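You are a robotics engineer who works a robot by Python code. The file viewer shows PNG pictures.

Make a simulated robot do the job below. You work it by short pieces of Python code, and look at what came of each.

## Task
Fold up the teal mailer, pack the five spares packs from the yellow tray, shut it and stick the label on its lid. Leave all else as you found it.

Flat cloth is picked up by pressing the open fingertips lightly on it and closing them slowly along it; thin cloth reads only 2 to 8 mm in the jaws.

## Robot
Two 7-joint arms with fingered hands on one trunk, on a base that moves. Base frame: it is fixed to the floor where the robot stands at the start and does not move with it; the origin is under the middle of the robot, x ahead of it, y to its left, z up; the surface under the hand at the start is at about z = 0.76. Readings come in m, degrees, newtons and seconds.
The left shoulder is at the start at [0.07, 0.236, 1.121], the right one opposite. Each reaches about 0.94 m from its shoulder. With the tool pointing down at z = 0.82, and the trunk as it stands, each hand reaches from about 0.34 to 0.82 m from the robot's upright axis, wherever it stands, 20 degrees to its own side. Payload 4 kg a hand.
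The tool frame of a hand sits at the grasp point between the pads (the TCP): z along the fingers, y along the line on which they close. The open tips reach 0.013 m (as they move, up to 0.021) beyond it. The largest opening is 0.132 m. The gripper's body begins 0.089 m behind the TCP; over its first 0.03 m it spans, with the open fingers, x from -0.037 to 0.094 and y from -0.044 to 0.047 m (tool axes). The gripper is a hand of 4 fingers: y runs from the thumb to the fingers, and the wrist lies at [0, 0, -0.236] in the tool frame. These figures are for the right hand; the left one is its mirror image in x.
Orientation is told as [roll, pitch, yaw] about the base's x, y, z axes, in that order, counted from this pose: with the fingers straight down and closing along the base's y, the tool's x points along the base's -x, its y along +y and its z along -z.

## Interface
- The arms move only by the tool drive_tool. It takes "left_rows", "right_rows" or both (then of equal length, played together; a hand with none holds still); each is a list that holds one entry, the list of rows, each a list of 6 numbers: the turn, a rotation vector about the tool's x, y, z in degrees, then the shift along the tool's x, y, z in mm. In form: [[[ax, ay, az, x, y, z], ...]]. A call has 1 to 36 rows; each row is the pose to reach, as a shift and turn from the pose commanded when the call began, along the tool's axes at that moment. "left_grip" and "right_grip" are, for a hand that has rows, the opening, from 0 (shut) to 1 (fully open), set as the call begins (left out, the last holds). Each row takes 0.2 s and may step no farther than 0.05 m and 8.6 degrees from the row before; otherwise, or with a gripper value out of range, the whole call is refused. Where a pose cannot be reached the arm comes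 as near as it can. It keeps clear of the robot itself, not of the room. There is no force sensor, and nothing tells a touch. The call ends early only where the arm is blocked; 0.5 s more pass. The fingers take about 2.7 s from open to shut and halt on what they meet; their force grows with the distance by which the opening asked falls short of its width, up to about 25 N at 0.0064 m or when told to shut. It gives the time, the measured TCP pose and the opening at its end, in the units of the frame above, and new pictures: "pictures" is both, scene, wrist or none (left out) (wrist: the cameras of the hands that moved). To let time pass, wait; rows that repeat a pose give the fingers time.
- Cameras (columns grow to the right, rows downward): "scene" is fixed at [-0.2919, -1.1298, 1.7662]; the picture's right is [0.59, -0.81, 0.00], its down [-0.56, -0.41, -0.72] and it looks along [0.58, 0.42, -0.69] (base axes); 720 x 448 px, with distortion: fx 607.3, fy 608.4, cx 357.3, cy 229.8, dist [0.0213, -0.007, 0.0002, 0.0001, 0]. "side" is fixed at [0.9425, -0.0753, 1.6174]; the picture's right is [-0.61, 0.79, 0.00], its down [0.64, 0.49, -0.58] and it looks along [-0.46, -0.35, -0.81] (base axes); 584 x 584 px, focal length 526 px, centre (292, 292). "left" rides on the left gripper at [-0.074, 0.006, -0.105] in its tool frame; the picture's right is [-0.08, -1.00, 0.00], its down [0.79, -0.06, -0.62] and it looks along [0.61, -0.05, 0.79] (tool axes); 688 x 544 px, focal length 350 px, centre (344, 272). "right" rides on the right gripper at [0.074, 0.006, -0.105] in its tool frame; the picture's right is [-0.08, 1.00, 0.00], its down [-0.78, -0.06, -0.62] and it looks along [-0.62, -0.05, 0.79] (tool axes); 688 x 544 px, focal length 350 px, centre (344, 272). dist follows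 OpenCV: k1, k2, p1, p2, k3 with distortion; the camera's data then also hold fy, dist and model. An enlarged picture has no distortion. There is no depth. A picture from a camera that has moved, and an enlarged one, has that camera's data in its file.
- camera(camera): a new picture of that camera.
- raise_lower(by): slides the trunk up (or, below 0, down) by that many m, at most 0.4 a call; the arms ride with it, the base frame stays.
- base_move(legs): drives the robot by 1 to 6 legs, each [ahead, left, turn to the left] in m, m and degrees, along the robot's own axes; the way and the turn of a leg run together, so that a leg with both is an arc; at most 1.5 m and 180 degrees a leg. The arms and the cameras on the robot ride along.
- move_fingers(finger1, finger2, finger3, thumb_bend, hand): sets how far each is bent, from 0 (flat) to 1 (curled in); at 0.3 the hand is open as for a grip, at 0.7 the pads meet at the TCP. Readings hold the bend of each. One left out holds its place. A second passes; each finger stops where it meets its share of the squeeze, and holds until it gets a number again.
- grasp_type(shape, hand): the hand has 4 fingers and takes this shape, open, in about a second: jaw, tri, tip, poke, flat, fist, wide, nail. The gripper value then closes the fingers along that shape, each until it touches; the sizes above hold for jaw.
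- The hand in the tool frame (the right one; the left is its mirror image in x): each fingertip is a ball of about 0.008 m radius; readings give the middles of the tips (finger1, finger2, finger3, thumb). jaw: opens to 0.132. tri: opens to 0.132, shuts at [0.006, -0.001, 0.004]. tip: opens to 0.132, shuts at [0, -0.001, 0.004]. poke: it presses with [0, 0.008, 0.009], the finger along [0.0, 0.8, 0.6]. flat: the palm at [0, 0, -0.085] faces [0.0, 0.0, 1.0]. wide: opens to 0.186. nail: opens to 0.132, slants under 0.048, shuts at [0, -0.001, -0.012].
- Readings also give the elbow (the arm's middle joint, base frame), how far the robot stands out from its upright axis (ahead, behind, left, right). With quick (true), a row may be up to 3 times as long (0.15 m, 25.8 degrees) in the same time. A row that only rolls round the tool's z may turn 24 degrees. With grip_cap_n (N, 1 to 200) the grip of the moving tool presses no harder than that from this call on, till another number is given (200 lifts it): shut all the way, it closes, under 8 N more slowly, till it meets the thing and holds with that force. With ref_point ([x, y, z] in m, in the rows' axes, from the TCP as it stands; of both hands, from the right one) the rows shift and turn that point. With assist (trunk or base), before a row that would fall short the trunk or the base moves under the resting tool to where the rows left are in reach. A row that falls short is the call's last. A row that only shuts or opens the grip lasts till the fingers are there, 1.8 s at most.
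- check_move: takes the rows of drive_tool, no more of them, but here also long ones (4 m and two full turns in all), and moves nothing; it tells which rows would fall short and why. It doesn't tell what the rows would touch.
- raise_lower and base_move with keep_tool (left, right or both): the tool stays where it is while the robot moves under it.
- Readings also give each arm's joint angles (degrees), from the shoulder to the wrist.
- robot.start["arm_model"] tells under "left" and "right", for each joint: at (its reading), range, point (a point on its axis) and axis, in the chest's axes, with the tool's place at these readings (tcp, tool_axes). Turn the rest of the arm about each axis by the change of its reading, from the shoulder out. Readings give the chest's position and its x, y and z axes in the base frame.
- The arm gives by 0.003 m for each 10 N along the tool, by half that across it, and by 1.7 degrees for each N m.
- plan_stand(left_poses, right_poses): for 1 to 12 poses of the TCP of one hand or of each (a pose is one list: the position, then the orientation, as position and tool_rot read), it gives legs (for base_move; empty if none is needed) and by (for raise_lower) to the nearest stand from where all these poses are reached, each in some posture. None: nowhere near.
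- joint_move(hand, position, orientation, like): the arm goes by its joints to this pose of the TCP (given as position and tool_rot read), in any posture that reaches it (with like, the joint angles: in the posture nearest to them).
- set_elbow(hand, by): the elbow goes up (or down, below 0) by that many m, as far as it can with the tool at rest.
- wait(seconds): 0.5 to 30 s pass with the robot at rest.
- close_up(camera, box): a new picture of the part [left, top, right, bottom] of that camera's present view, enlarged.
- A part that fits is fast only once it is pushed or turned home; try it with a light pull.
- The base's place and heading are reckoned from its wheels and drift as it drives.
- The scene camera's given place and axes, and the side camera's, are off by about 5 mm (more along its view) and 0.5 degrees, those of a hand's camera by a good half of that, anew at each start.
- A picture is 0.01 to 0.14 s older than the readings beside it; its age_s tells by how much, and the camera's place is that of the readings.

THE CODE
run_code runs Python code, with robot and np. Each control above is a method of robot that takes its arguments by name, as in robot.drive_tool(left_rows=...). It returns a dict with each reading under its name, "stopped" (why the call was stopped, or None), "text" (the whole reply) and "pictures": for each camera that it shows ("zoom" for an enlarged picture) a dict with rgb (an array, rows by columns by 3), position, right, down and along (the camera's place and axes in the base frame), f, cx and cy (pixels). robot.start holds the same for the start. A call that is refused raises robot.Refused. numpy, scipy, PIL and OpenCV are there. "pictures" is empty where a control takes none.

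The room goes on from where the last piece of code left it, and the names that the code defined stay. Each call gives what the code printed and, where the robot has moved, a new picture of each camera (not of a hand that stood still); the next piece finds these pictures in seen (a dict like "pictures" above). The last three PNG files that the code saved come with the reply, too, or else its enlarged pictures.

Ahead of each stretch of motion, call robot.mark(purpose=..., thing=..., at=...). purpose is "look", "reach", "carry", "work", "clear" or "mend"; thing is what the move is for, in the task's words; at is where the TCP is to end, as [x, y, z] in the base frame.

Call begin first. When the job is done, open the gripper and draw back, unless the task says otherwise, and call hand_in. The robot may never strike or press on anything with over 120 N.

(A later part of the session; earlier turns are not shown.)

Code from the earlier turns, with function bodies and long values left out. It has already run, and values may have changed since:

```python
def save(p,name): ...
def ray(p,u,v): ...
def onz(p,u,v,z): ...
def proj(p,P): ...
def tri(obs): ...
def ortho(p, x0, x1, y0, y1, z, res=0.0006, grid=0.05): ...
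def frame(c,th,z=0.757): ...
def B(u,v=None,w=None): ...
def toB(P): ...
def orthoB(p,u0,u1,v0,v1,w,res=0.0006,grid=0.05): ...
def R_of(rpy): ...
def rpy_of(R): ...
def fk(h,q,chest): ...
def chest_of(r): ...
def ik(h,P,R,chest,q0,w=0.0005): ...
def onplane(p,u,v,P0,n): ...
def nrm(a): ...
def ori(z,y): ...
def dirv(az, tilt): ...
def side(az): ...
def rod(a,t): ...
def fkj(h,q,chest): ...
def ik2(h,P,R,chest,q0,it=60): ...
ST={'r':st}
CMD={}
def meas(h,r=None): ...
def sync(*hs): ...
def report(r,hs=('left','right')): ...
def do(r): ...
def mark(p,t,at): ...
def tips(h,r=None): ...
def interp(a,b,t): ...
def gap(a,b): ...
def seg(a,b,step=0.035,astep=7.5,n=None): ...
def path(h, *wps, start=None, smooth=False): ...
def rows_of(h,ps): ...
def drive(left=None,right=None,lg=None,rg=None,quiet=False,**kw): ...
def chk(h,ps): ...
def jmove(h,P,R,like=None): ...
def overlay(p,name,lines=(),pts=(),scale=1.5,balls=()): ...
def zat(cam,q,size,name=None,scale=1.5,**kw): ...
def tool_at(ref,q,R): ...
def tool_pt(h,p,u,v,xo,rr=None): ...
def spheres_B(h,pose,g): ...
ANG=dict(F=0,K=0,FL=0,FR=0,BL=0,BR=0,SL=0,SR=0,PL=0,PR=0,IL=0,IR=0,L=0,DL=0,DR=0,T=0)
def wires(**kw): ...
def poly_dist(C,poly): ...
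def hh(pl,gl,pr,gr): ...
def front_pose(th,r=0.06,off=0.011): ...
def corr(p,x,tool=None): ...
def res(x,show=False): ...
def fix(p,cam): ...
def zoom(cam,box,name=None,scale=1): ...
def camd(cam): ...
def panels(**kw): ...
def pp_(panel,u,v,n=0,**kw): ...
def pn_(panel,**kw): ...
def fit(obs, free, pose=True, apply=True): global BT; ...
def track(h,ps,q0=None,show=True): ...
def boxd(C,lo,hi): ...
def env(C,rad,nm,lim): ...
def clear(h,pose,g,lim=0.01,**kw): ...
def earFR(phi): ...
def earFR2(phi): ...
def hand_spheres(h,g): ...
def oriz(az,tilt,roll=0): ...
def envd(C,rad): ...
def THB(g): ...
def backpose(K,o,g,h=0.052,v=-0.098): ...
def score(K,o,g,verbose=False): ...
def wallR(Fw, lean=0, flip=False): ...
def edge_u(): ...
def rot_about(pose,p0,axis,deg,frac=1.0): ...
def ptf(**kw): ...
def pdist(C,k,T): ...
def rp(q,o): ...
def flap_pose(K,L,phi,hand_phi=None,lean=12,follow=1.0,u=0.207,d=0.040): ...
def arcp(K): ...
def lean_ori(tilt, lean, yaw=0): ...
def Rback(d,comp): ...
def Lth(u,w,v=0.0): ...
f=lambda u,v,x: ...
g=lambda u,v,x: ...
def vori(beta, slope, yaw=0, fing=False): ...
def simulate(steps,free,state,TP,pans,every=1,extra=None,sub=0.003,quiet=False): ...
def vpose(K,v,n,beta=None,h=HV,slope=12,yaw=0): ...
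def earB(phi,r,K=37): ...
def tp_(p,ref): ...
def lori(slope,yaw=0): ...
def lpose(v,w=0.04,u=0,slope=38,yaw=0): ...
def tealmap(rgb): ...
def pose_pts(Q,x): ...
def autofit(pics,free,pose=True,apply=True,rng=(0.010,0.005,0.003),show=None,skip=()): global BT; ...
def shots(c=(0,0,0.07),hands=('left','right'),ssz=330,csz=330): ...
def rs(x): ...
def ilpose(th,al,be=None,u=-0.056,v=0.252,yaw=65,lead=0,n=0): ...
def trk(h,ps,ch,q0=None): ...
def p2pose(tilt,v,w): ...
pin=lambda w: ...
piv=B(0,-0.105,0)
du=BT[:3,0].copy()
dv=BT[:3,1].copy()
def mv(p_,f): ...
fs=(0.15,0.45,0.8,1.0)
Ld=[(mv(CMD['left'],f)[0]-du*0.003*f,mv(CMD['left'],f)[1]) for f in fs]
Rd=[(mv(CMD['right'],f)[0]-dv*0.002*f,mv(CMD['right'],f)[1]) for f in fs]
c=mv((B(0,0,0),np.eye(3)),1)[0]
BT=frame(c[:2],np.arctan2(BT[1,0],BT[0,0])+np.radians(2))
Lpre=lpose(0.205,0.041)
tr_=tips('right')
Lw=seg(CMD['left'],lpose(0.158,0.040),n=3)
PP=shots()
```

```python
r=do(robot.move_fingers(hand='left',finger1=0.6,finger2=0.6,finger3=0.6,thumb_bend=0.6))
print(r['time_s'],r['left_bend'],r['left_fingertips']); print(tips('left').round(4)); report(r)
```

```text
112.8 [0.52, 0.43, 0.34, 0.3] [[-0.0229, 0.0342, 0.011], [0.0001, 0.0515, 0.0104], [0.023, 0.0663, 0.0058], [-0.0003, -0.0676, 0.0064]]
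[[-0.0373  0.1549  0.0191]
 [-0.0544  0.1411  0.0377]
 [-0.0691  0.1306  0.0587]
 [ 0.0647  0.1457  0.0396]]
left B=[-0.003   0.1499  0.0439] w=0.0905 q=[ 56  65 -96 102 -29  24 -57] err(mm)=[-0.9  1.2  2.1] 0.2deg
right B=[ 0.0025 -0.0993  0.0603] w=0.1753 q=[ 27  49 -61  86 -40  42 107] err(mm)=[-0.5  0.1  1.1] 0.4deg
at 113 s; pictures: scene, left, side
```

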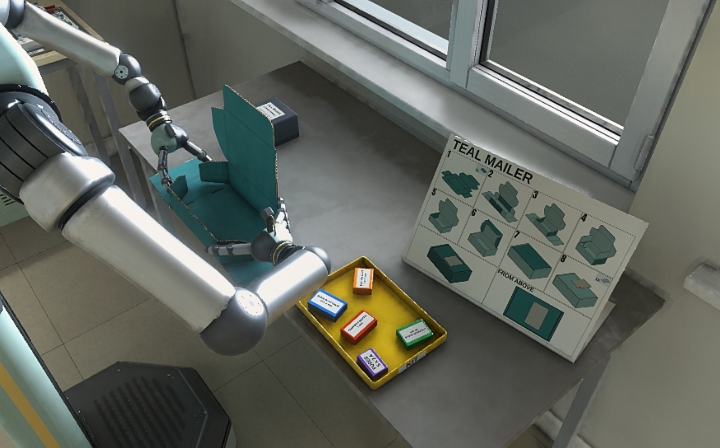

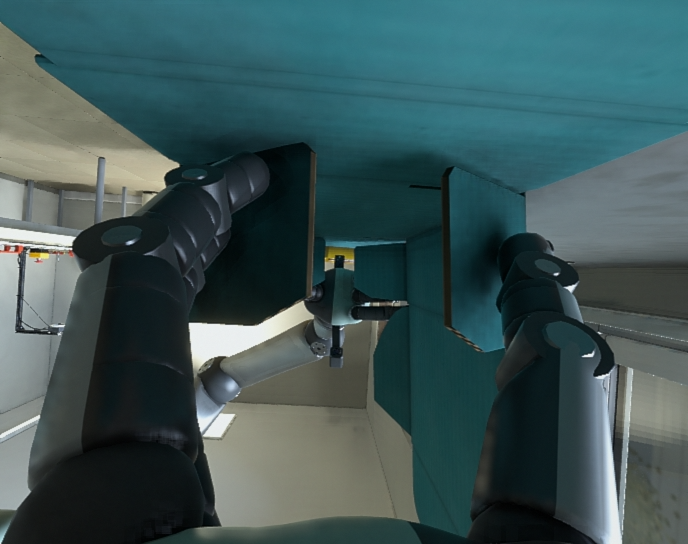

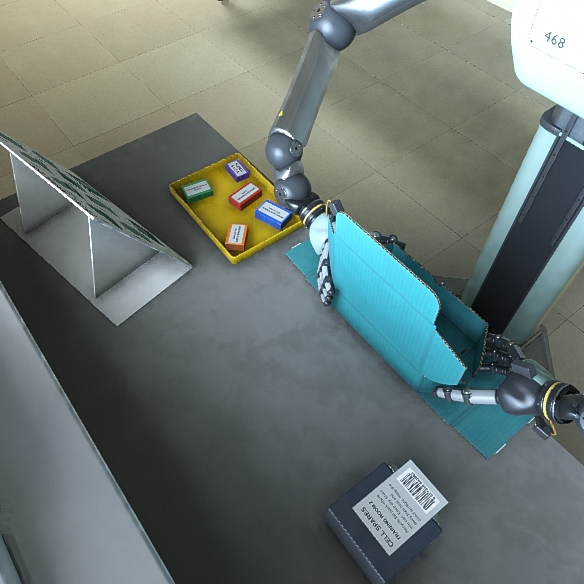

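```python
drive(left=seg(CMD['left'],lpose(0.134,0.041),n=5))
r=ST['r']; print(r['time_s'],r['left_bend']); print(tips('left').round(4)); print(tips('right').round(4))
```

```text
left B=[-0.0016  0.1399  0.044 ] w=0.0831 q=[ 56  64 -96 102 -29  24 -57] err(mm)=[-1.6  3.6  1.2] 0.3deg
114.2 [0.57, 0.48, 0.35, 0.3]
[[-0.0287  0.1476  0.0208]
 [-0.0438  0.1314  0.0373]
 [-0.0669  0.1207  0.0581]
 [ 0.0656  0.1332  0.0384]]
[[ 0.1013 -0.1043  0.0869]
 [ 0.0988 -0.107   0.0638]
 [ 0.1001 -0.1127  0.0411]
 [-0.0936 -0.1153  0.0601]]
at 114 s; pictures: scene, left, side
```

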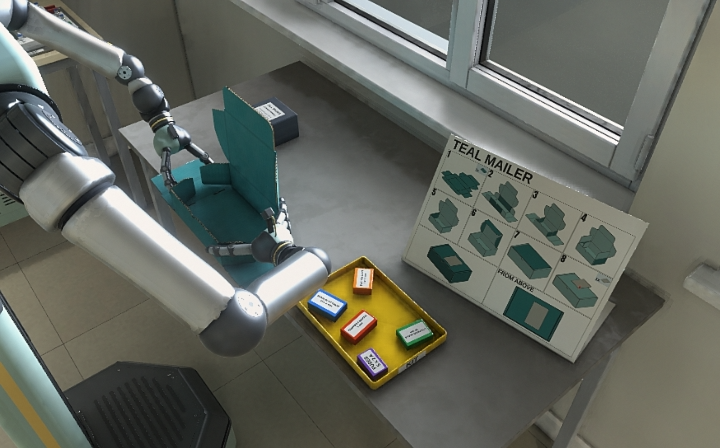

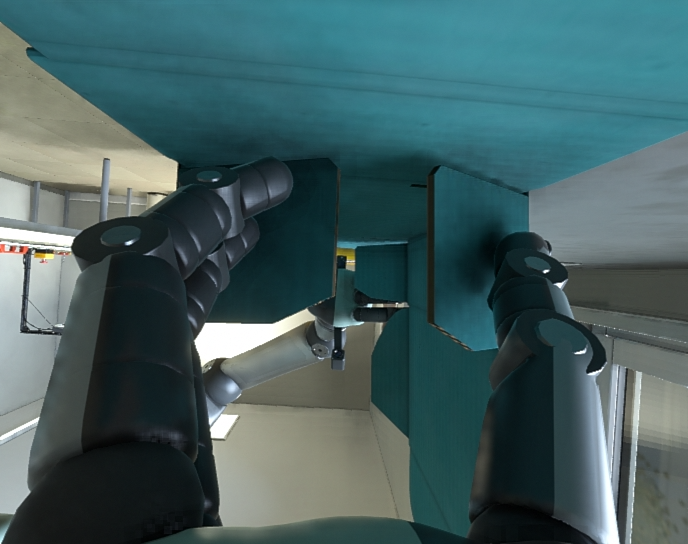

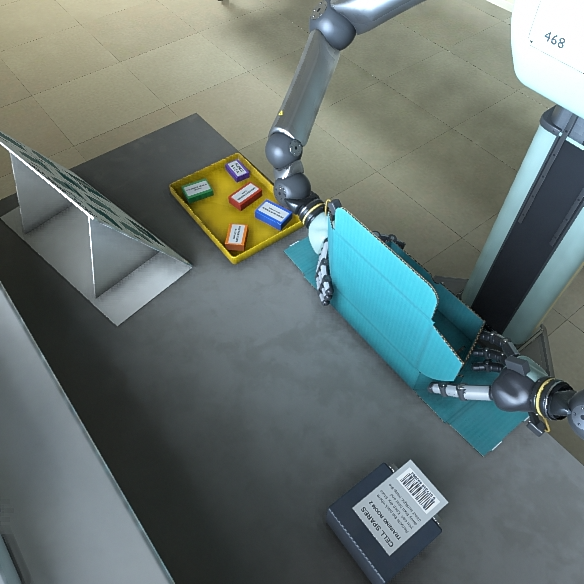

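```python
r=do(robot.move_fingers(hand='left',finger3=0.6,thumb_bend=0.62))
print(r['time_s'],r['left_bend'],r['left_fingertips']); print(tips('left').round(4)); report(r); print(r['text'][:300])
```

```text
115.3 [0.6, 0.52, 0.36, 0.37] [[-0.0224, 0.0245, 0.0045], [-0.0006, 0.0357, 0.0115], [0.0222, 0.0637, 0.0052], [0.0001, -0.0736, 0.0011]]
[[-0.0269  0.1501  0.022 ]
 [-0.0381  0.1312  0.0349]
 [-0.0661  0.1224  0.0569]
 [ 0.0713  0.1381  0.0413]]
left B=[-0.0023  0.1396  0.0423] w=0.0866 q=[ 56  64 -96 102 -30  24 -57] err(mm)=[-2.3  3.3 -0.5] 0.6deg
right B=[ 0.0042 -0.1013  0.06  ] w=0.1756 q=[ 27  49 -61  86 -40  42 107] err(mm)=[ 1.2 -1.9  0.8] 0.6deg
time_s: 115.3
left_position: [0.4196, -0.0979, 0.7993]
left_tool_rot: [0.5, 52.0, 75.2]
left_gripper_width: 0.0866
left_shape: fingers
left_bend: [0.6, 0.52, 0.36, 0.37]
left_fingertips: [[-0.0224, 0.0245, 0.0045], [-0.0006, 0.0357, 0.0115], [0.0222, 0.0637, 0.0052], [0.0001, -0.0736, 0.0011]]
left_
at 115 s; pictures: scene, left, side
```

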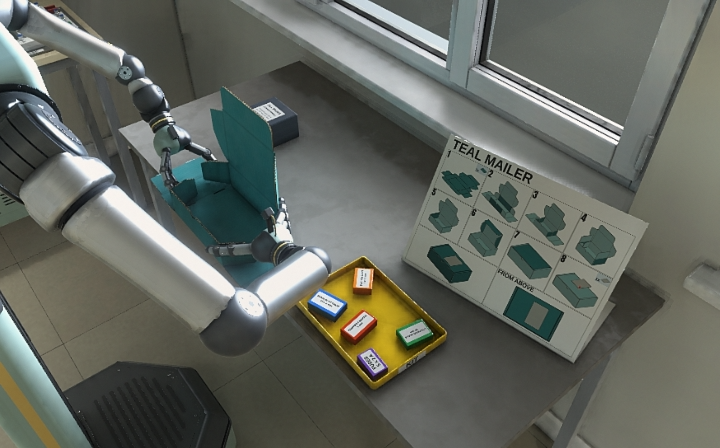

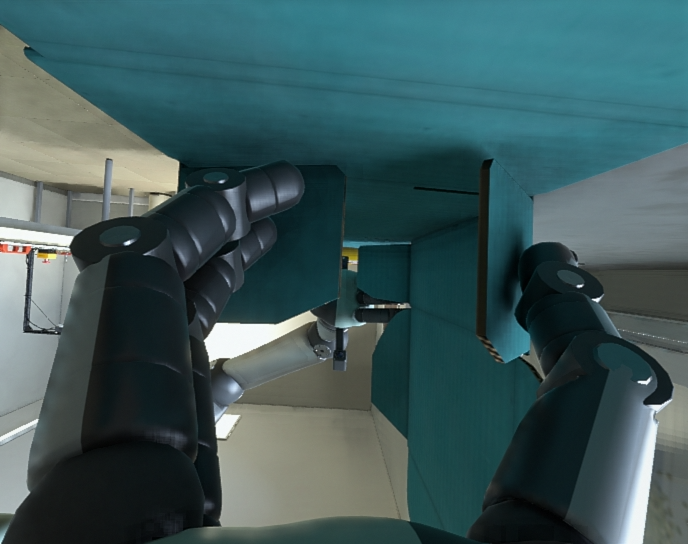

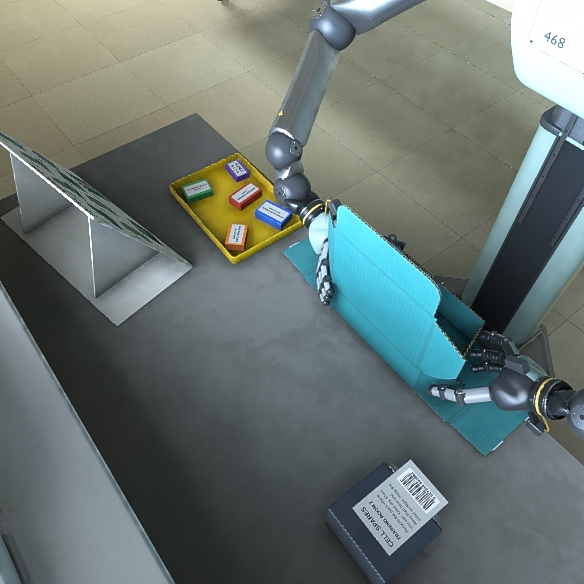

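```python
mark('mend','fold the left ears of the teal mailer in',lpose(0.146,0.041,u=-0.014)[0])
drive(left=seg(CMD['left'],lpose(0.146,0.041,u=-0.014),n=4))
r=ST['r']; print(r['time_s'],r['left_bend']); print(tips('left').round(4)); print(tips('right').round(4))
```

```text
left B=[-0.014   0.1513  0.0419] w=0.0883 q=[ 56  66 -96 103 -29  24 -58] err(mm)=[ 0.   3.  -0.9] 0.2deg
116.5 [0.6, 0.58, 0.41, 0.42]
[[-0.0385  0.1616  0.0216]
 [-0.0388  0.143   0.0357]
 [-0.0698  0.1322  0.0558]
 [ 0.0626  0.1534  0.044 ]]
[[ 0.0998 -0.1012  0.086 ]
 [ 0.1009 -0.1062  0.0633]
 [ 0.0985 -0.1096  0.0402]
 [-0.0951 -0.1146  0.0594]]
at 117 s; pictures: scene, left, side
```

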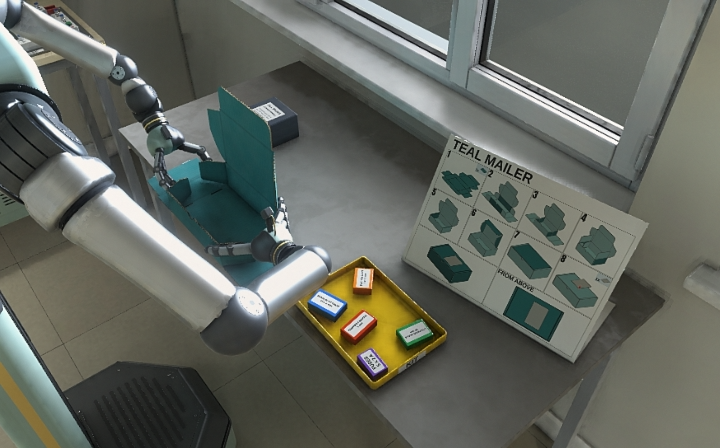

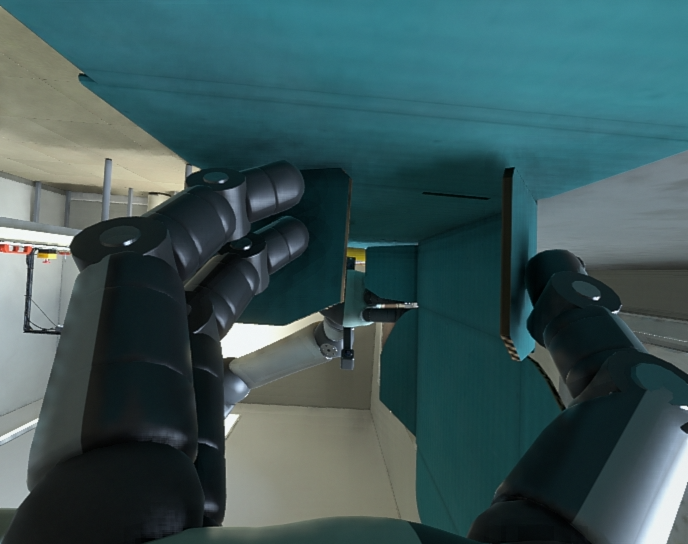

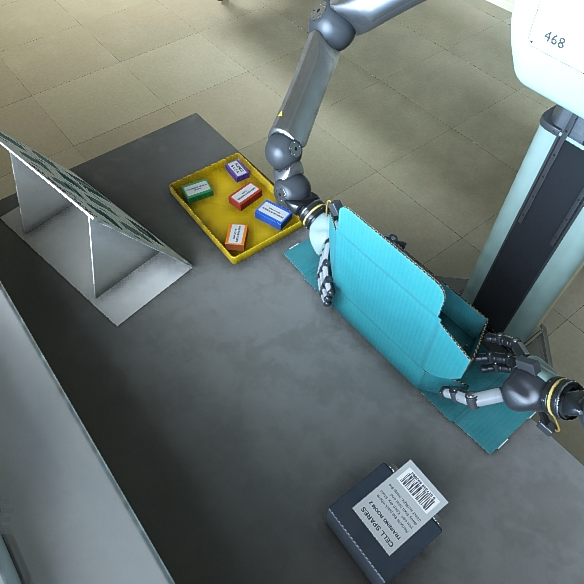

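```python
ANG['FL']=70;ANG['BL']=35
PP=shots(); autofit(PP,['F','K','L','FL','BL','DL'],rng=(0.02,0.01,0.005,0.003))
print(tips('right').round(4)); print(tips('left').round(4)); print(ST['r']['left_fingertips']);print(edge_u(), np.degrees(np.arctan2(BT[1,0],BT[0,0]))+14.8)
overlay(PP[3],'/tmp/a2.png',lines=wires(),scale=1.4);
z=zat('side',(0.0,0.15,0.05),150,'/tmp/a1.png',1.4,lines=wires(),balls=tips('left'))
z=zat('scene',(0.0,0.15,0.05),150,'/tmp/a3.png',1.4,lines=wires(),balls=tips('left'))
```

```text
shift [-5.9 -3.1  2.5] {'F': 92.6, 'K': 88.6, 'L': -2.3, 'FL': 72.5, 'BL': 39.6, 'DL': -1.5} n [174, 161, 81, 88] med err [0.5, 0.7, 1.2, 0.5]
[[ 0.1013 -0.1025  0.086 ]
 [ 0.1023 -0.1076  0.0633]
 [ 0.0998 -0.1109  0.0402]
 [-0.0939 -0.1075  0.0594]]
[[-0.0255  0.166   0.0216]
 [-0.0266  0.1474  0.0357]
 [-0.0579  0.138   0.0558]
 [ 0.0752  0.1534  0.044 ]]
[[-0.0224, 0.0245, 0.0045], [0.0002, 0.0248, 0.0105], [0.0226, 0.0558, 0.0066], [0.0006, -0.0766, -0.0031]]
-0.03698423835223822 2.5835230872964416
at 117 s; pictures: a2.png, a1.png, a3.png
```

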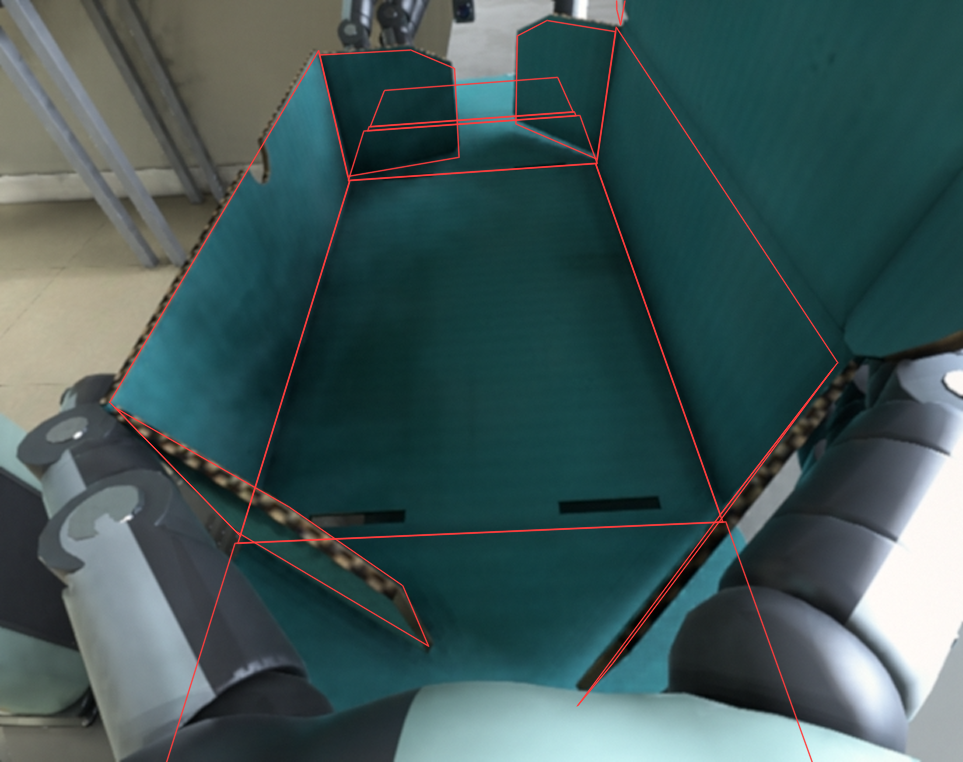

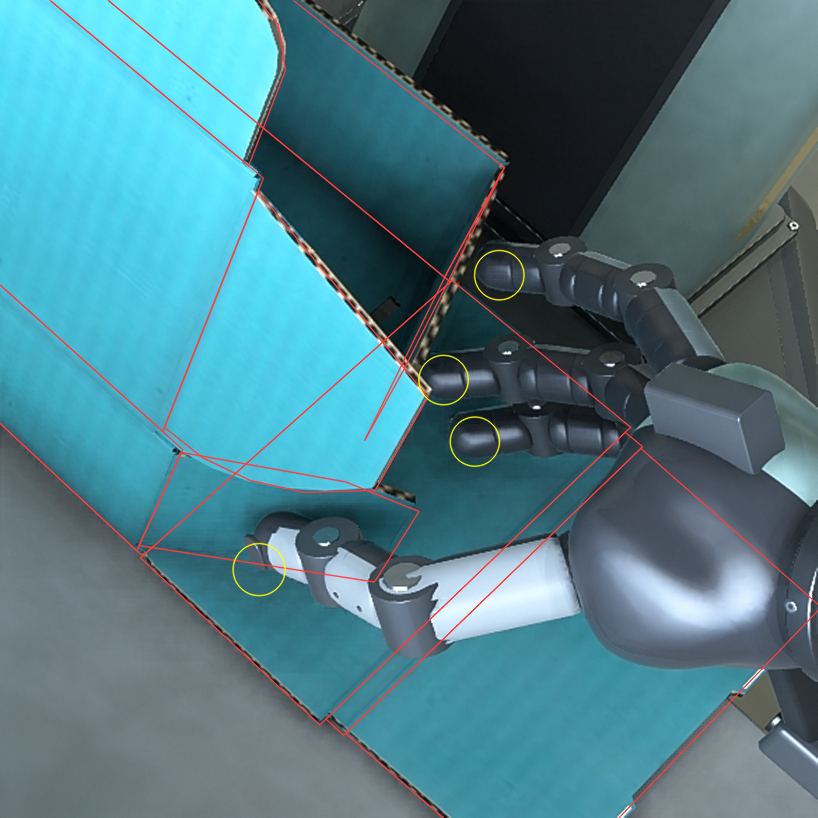

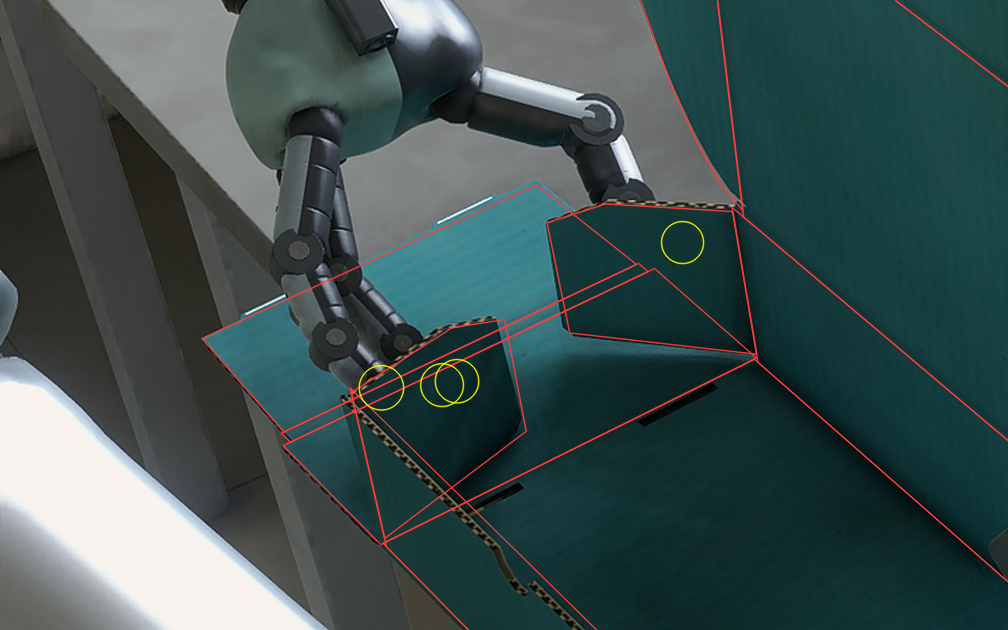

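```python
r=do(robot.wait(seconds=0.5)); print(r['time_s'],r['left_bend'],r['left_fingertips']); print(tips('left').round(4)); report(r)
```

```text
117.8 [0.6, 0.59, 0.41, 0.5] [[-0.0224, 0.0245, 0.0045], [-0.0002, 0.0241, 0.0089], [0.0226, 0.0558, 0.0066], [-0.0006, -0.0643, -0.0027]]
[[-0.0249  0.1657  0.0219]
 [-0.0252  0.1486  0.0367]
 [-0.0574  0.1378  0.0562]
 [ 0.0635  0.154   0.0431]]
left B=[-0.0008  0.1544  0.0422] w=0.0772 q=[ 56  66 -96 103 -29  24 -58] err(mm)=[ 0.7  2.7 -0.6] 0.3deg
right B=[ 0.0049 -0.0971  0.0591] w=0.1751 q=[ 28  49 -61  86 -40  42 107] err(mm)=[ 0.2 -0.5 -0.1] 0.3deg
at 118 s; pictures: scene, left, side
```

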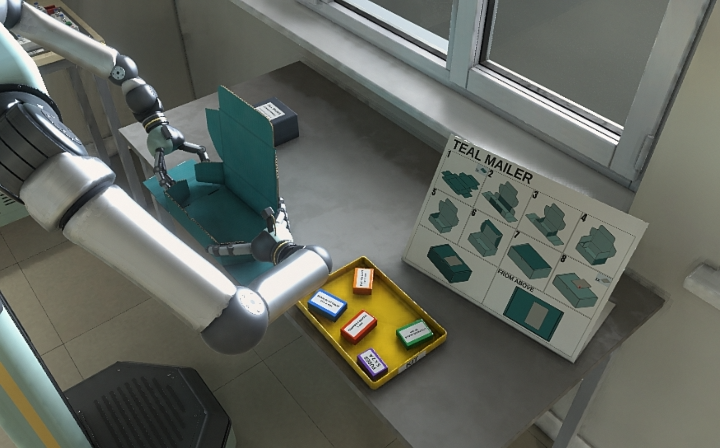

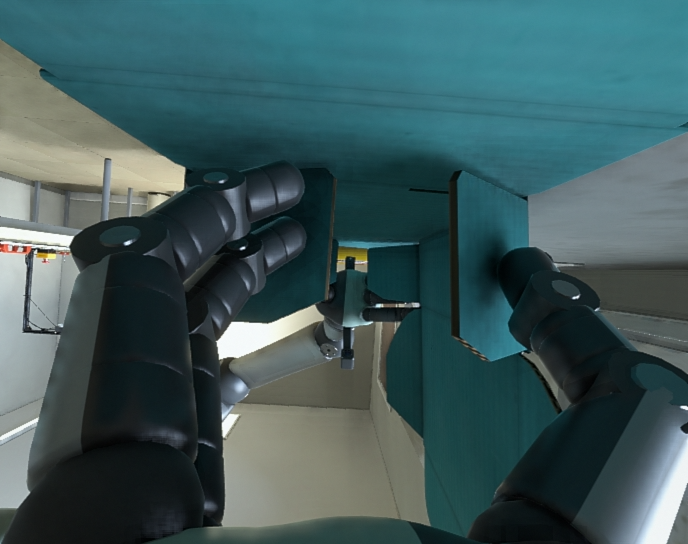

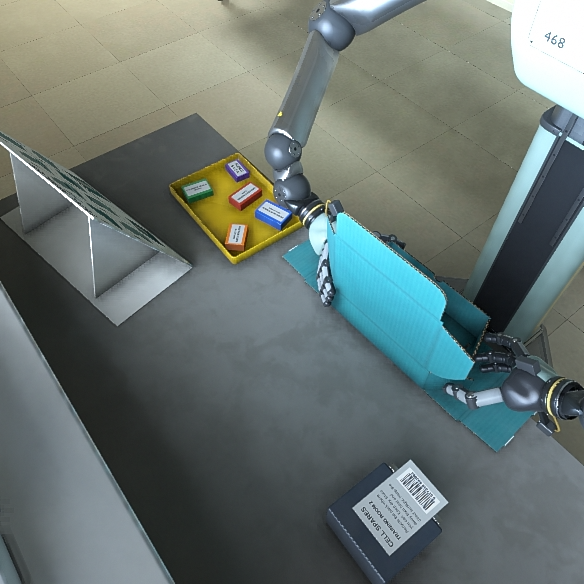

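```python
PP=shots(); autofit(PP,['F','K','L','FL','BL'],rng=(0.02,0.01,0.005,0.003))
print(tips('right').round(4)); print(tips('left').round(4)); print(edge_u(), np.degrees(np.arctan2(BT[1,0],BT[0,0]))+14.8)
print(toB(CMD['left'][0]),(CMD['left'][1][:,1]@BT[:3,:3]).round(3))
z=zat('side',(0.0,0.15,0.05),150,'/tmp/a1.png',1.4,lines=wires(),balls=tips('left'))
overlay(PP[3],'/tmp/a2.png',lines=wires(),scale=1.4);
```

```text
shift [-0.7 -0.1  0.3] {'F': 92.7, 'K': 87.5, 'L': -2.7, 'FL': 74.1, 'BL': 40.0} n [170, 175, 89, 75] med err [0.6, 0.8, 1.3, 0.8]
[[ 0.1003 -0.1032  0.0855]
 [ 0.1003 -0.1065  0.0623]
 [ 0.1    -0.1113  0.0398]
 [-0.0921 -0.1075  0.0596]]
[[-0.0233  0.1659  0.0219]
 [-0.0237  0.1488  0.0367]
 [-0.0559  0.1382  0.0562]
 [ 0.0651  0.1537  0.0431]]
-0.036408728302740334 2.913501522834741
[0.     0.1518 0.0428] [-0.999  0.049  0.   ]
at 118 s; pictures: a1.png, a2.png
```

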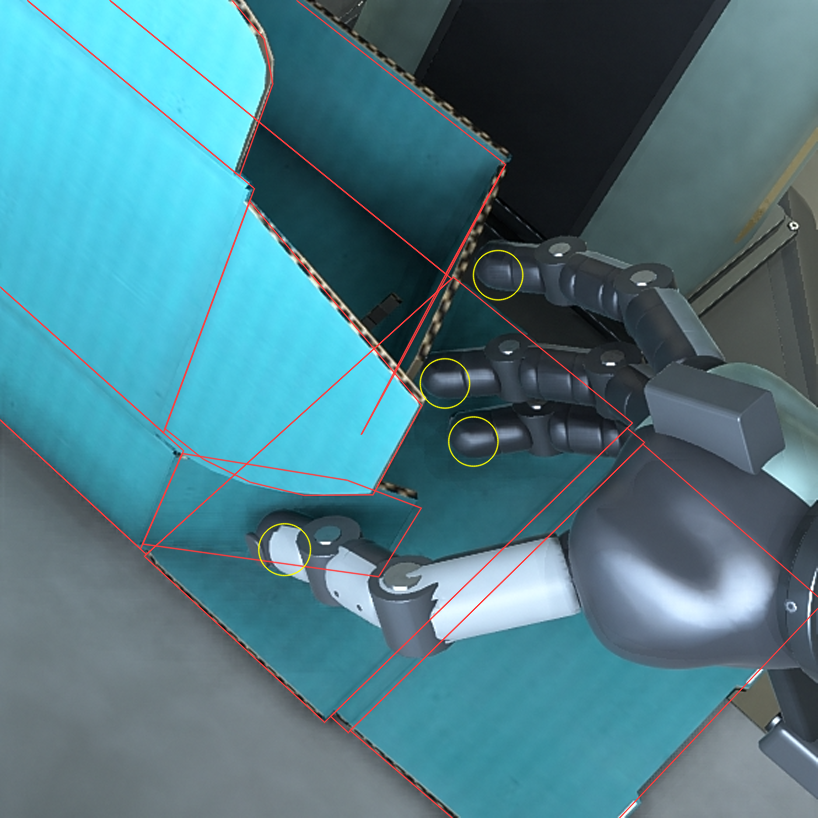

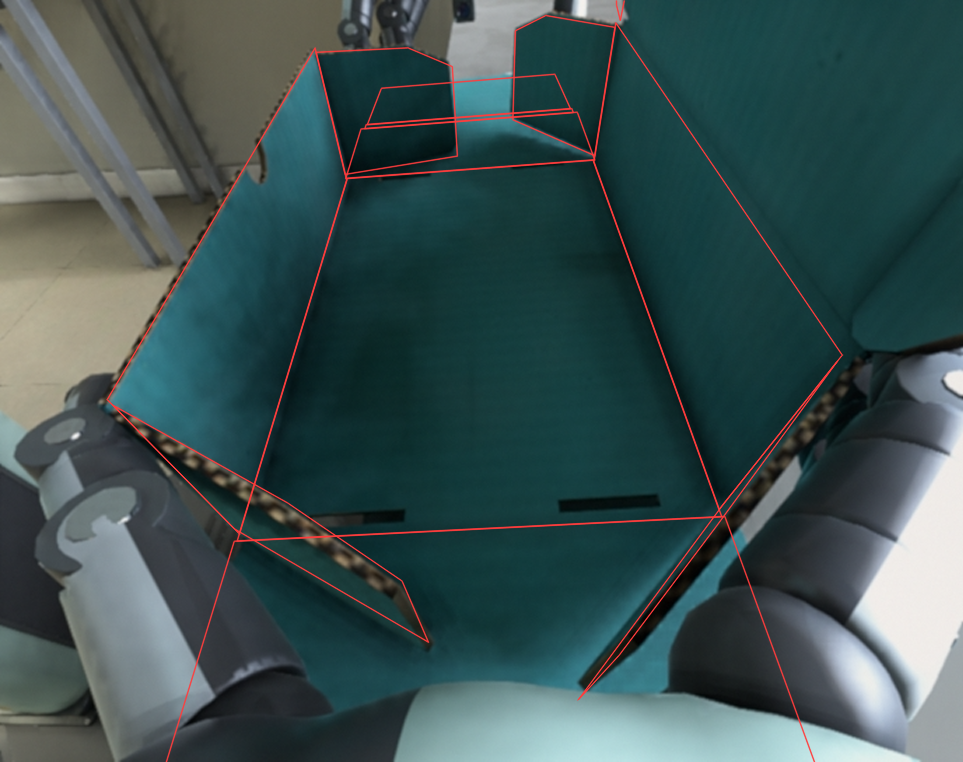

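```python
def lth(u,v,yaw,w=0.042,g=0.35):
    R=lori(38,yaw); return (tool_at((0,-(0.010+0.066*g),0.004),(u,v,w),R),R)
def earth(phi,r,yaw): t=np.radians(phi); return lth(0.081-r*np.sin(t)+0.009*np.cos(t),0.118+r*np.cos(t)+0.009*np.sin(t),yaw)
pre2=lth(0.074,0.169,-6)
sw=[earth(a,0.052,y) for a,y in ((32,-7),(46,-8),(60,-9),(74,-9),(88,-9),(100,-9),(105,-9))]
st1=dict(ANG); st1.update(F=90,K=88,BL=28,FL=60)
simulate([{'left':(p_,0.35)} for p_ in [pre2]+sw],['FL','BL','DL'],st1,{'BL':37,'FL':80},['FL','BL','DL','F','K','L','SL','IL']);
print(toB(pre2[0]),toB(sw[-1][0]))
```

```text
0 FL=59 BL=28 DL=-0 [0. 0. 0.]  
1 FL=59 BL=32 DL=-0 [0. 0. 0.]  
2 FL=44 BL=45 DL=-0 [-0.9 -0.9  0. ] BL<l:th.3.00 1.3 
3 FL=30 BL=59 DL=-0 [-1.7 -2.1  0. ] FL<l:f2.1.75 0.6, BL<l:th.3.00 2.2 
4 FL=22 BL=73 DL=-0 [-1.2 -2.4 -0.4] FL<l:f2.1.25 0.7, BL<l:th.3.00 2.4 
5 FL=19 BL=87 DL=-0 [-0.7 -2.7  0. ] FL<l:f1.1.25 0.6, BL<l:th.3.00 2.7 
6 FL=17 BL=99 DL=-0 [-0.  -2.7 -0. ] FL<l:f1.1.00 0.5, BL<l:th.3.00 2.9 
7 FL=18 BL=104 DL=-0 [ 0.3 -2.9 -0. ] FL<l:f1.1.00 0.5, BL<l:th.3.00 3.1 
[0.0414 0.1756 0.0445] [-0.0038  0.1215  0.0445]
at 118 s; pictures: none, as the robot has not moved
```

```python
G=0.53
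pre2=lth(0.068,0.170,-6,g=G)
sw=[lth(u,v,y,g=G) for u,v,y in ((0.058,0.164,-7),(0.050,0.155,-8),(0.045,0.145,-9),(0.042,0.135,-9),(0.041,0.126,-9),(0.041,0.118,-9),(0.041,0.114,-9))]
for fl,tp in ((55,73),(74,98)):
    st1.update(FL=fl); simulate([{'left':(p_,G)} for p_ in [pre2]+sw],['FL','BL','DL'],st1,{'BL':37,'FL':tp},['FL','BL','DL','F','K','L','SL','IL']);
print(toB(pre2[0]),toB(sw[-1][0]))
```

```text
0 FL=59 BL=28 DL=-0 [0. 0. 0.]  
1 FL=57 BL=36 DL=-0 [-0.5 -0.4  0. ] BL<l:th.3.00 0.6 
2 FL=59 BL=50 DL=-0 [-1.1 -1.4  0. ] BL<l:th.3.00 1.8 
3 FL=65 BL=64 DL=-0 [-0.8 -3.2  0. ] FL<l:f3.3.00 0.9, BL<l:th.3.00 2.6 
4 FL=77 BL=78 DL=-0 [-0.1 -5.4  0. ] FL<l:f3.3.00 2.4, BL<l:th.3.00 3.1 
5 FL=92 BL=90 DL=-0 [-0.1 -8.1 -0. ] FL<l:f3.3.00 4.5, BL<l:th.3.00 3.6 
6 FL=106 BL=102 DL=-0 [-0.7 -8.9 -0. ] FL<l:f3.3.00 5.2, BL<l:th.3.00 3.9 
7 FL=113 BL=108 DL=-0 [-0.9 -8.8 -0. ] FL<l:f3.3.00 5.4, BL<l:th.3.00 4.1 
0 FL=65 BL=28 DL=-0 [0. 0. 0.]  
1 FL=59 BL=36 DL=-0 [-0.5 -0.4  0. ] BL<l:th.3.00 0.6 
2 FL=59 BL=50 DL=-0 [-1.1 -1.4  0. ] BL<l:th.3.00 1.8 
3 FL=65 BL=64 DL=-0 [-0.9 -2.9  0. ] FL<l:f3.3.00 0.6, BL<l:th.3.00 2.6 
4 FL=77 BL=78 DL=-0 [-0.2 -5.   0. ] FL<l:f3.3.00 2.0, BL<l:th.3.00 3.1 
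5 FL=92 BL=90 DL=-0 [-0.1 -7.6 -0. ] FL<l:f3.3.00 4.0, BL<l:th.3.00 3.6 
6 FL=106 BL=102 DL=-0 [-0.7 -8.9 -0. ] FL<l:f3.3.00 5.2, BL<l:th.3.00 3.9 
7 FL=113 BL=108 DL=-0 [-0.9 -8.8 -0. ] FL<l:f3.3.00 5.4, BL<l:th.3.00 4.1 
[0.0236 0.1778 0.0445] [-0.0029  0.1241  0.0445]
at 118 s; pictures: none, as the robot has not moved
```

```python
mark('mend','fold the left ears of the teal mailer in',sw[-1][0])
r=do(robot.grasp_type(shape='jaw',hand='left')); print(r['left_fingertips'])
a0=CMD['left']; a1=(pre2[0]-BT[:3,0]*0.016,pre2[1])
drive(left=seg(a0,a1,n=3)+seg(a1,pre2,n=3),lg=G)
tl=tips('left'); print(tl.round(4),ST['r']['left_bend'])
assert abs(ST['r']['left_gripper_width']-0.07)<0.012 and tl[3,0]>0.062
drive(left=sw)
ANG['FL']=105;ANG['BL']=100
PP=shots(); autofit(PP,['F','K','L','FL','BL'],rng=(0.02,0.01,0.005,0.003))
print(tips('right').round(4)); print(tips('left').round(4)); report(ST['r'])
overlay(PP[3],'/tmp/a2.png',lines=wires(),scale=1.4);
```

```text
[[-0.0231, 0.0696, 0.007], [0.0004, 0.0712, 0.0074], [0.0227, 0.0738, 0.0068], [-0.0008, -0.0763, 0.003]]
left B=[0.0234 0.1792 0.0444] w=0.0812 q=[ 59  64 -96  96 -34  31 -62] err(mm)=[-0.2  1.3 -0.1] 0.3deg
[[-0.0061  0.1938  0.0236]
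 [-0.0087  0.1801  0.0414]
 [-0.0295  0.164   0.0581]
 [ 0.0628  0.1686  0.0399]] [0.56, 0.55, 0.43, 0.43]
left B=[-0.0044  0.1246  0.0434] w=0.0673 q=[ 57  61 -95 102 -34  25 -60] err(mm)=[-1.5  0.5 -1.1] 0.3deg
shift [-0.9  1.5  1.1] {'F': 89.5, 'K': 85.6, 'L': -1.5, 'FL': 113.6, 'BL': 116.1} n [176, 156, 73, 69] med err [0.5, 0.9, 1.3, 1.7]
[[ 0.1006 -0.1074  0.0859]
 [ 0.0999 -0.1113  0.0626]
 [ 0.099  -0.1162  0.0402]
 [-0.0927 -0.1088  0.0601]]
[[-0.0403  0.1402  0.0219]
 [-0.044   0.1267  0.0395]
 [-0.0452  0.1123  0.0583]
 [ 0.0394  0.1125  0.0406]]
left B=[-0.0013  0.1232  0.0434] w=0.0673 q=[ 57  61 -95 102 -34  25 -60] err(mm)=[-1.5  0.5 -1.1] 0.3deg
right B=[ 0.0043 -0.0999  0.0594] w=0.1773 q=[ 28  49 -61  86 -40  42 107] err(mm)=[ 0.4 -1.8  0.2] 0.2deg
at 123 s; pictures: scene, left, side, a2.png
```

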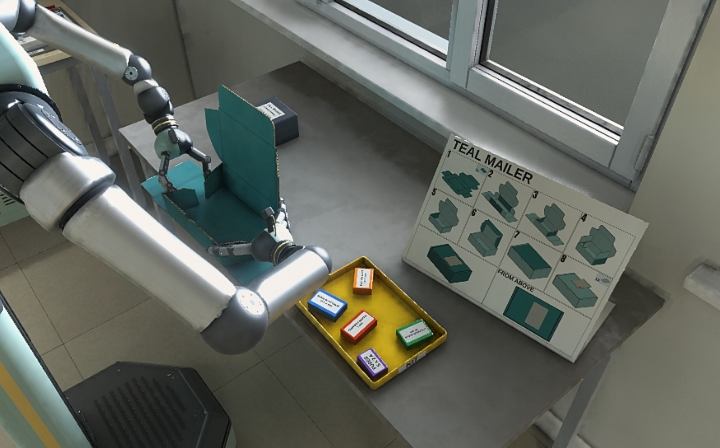

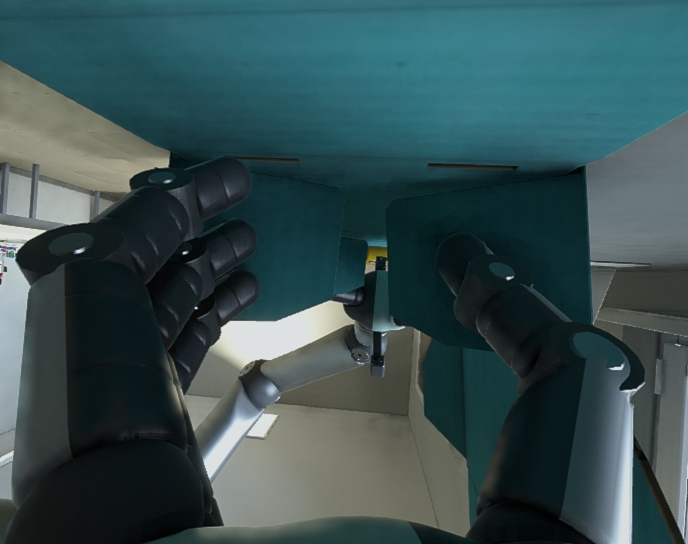

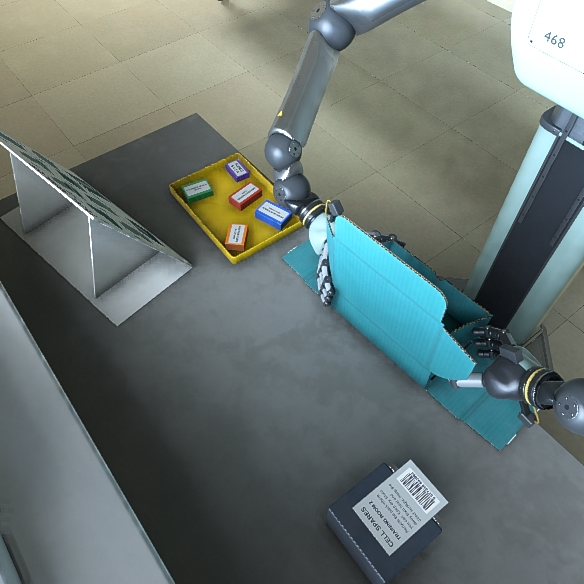

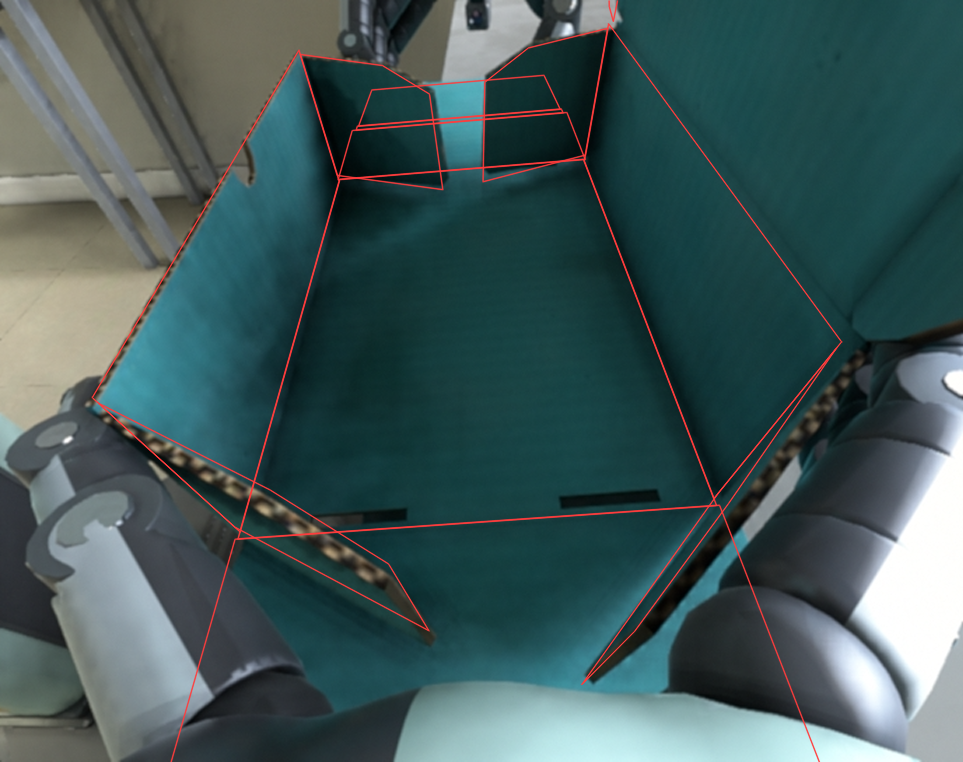

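```python
mark('work','hold the walls of the teal mailer upright',CMD['right'][0])
drive(right=[CMD['right']]*3,rg=0.85)
print(ST['r']['right_bend'],ST['r']['right_fingertips'])
PP=shots(); autofit(PP,['F','K','L','FL','BL'])
print(tips('right').round(4)); print(tips('left').round(4)); report(ST['r'])
overlay(PP[3],'/tmp/a2.png',lines=wires(),scale=1.4);
```

```text
right B=[ 0.0036 -0.0989  0.0606] w=0.1673 q=[ 28  49 -61  86 -41  42 106] err(mm)=[-0.3 -0.8  1.4] 0.4deg
[0.18, 0.2, 0.21, 0.0] [[0.0227, 0.0868, -0.003], [0.0004, 0.0853, -0.0027], [-0.0225, 0.0853, -0.0018], [-0.0004, -0.0877, -0.0057]]
shift [0.2 1.5 0.1] {'F': 94.1, 'K': 92.1, 'L': -12.3, 'FL': 119.3, 'BL': 123.2} n [106, 124, 45, 65] med err [0.7, 0.9, 1.4, 0.5]
[[ 0.0898 -0.1011  0.0846]
 [ 0.0885 -0.1053  0.0627]
 [ 0.0887 -0.1091  0.0401]
 [-0.0845 -0.1037  0.0602]]
[[-0.0382  0.1411  0.0234]
 [-0.042   0.1276  0.0411]
 [-0.0427  0.113   0.0603]
 [ 0.0415  0.1134  0.0423]]
left B=[0.0007 0.1242 0.045 ] w=0.0668 q=[ 57  61 -95 101 -34  25 -60] err(mm)=[0.6 3.  0.5] 0.2deg
right B=[ 0.0033 -0.1004  0.0606] w=0.1673 q=[ 28  49 -61  86 -41  42 106] err(mm)=[-0.3 -0.8  1.4] 0.4deg
at 124 s; pictures: scene, right, side, a2.png
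```

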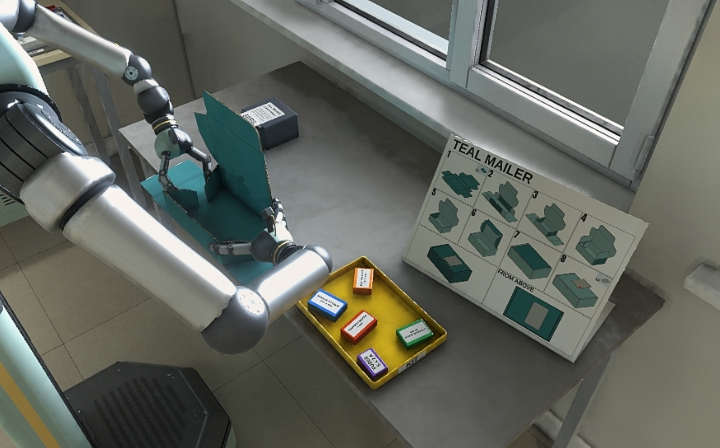

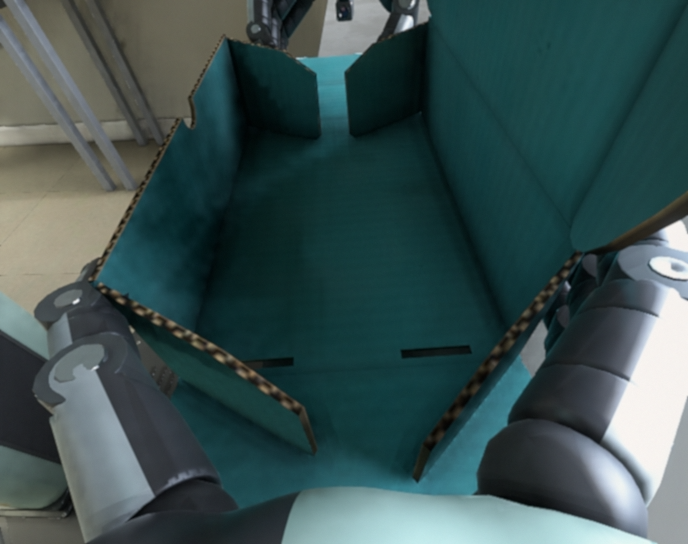

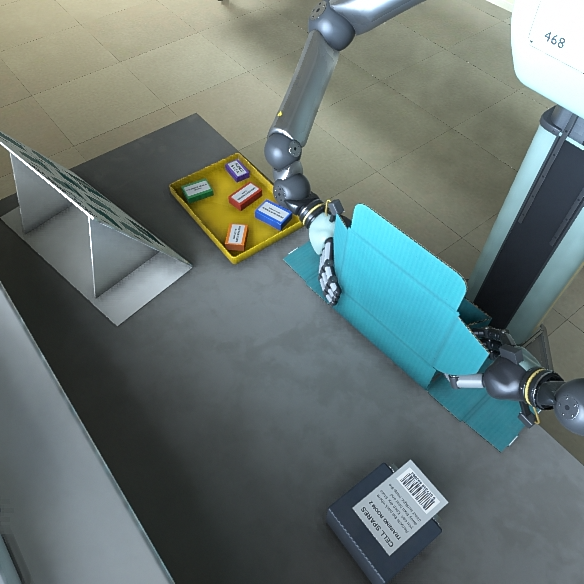

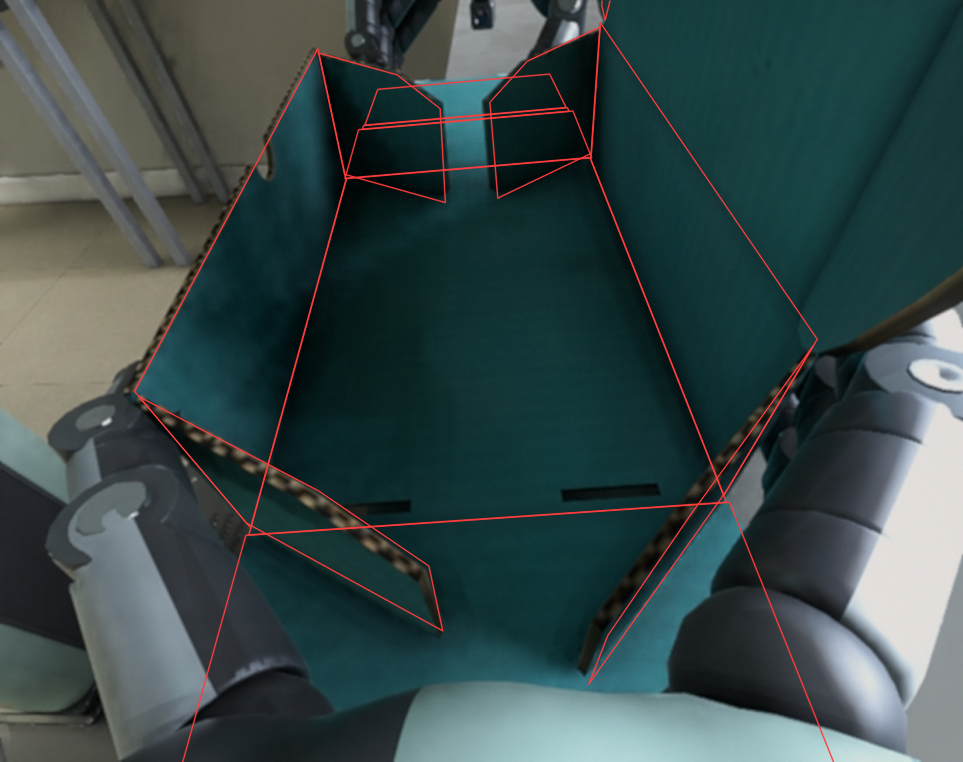

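```python
ANG['K']=96; ANG['L']=1; ANG['FL']=116; ANG['BL']=116
PP=shots(); autofit(PP,['F','K','L','FL','BL','FR','BR'],rng=(0.02,0.01,0.005,0.003))
print(tips('right').round(4))
overlay(PP[0],'/tmp/a1.png',lines=wires(),scale=1.4);
z=zat('right',(0,0.1,0.03),240,'/tmp/a2.png',1.5)
z=zat('left',(0,0.1,0.02),400,'/tmp/a3.png',1.5)
```

```text
shift [0.  0.8 0. ] {'F': 94.2, 'K': 93.5, 'L': -1.3, 'FL': 119.9, 'BL': 125.5, 'FR': 86.6, 'BR': 29.1} n [189, 156, 71, 67] med err [0.9, 0.9, 1.5, 0.6]
[[ 0.0897 -0.1019  0.0846]
 [ 0.0884 -0.1062  0.0627]
 [ 0.0886 -0.11    0.0401]
 [-0.0846 -0.1044  0.0602]]
at 124 s; pictures: a1.png, a2.png, a3.png
```

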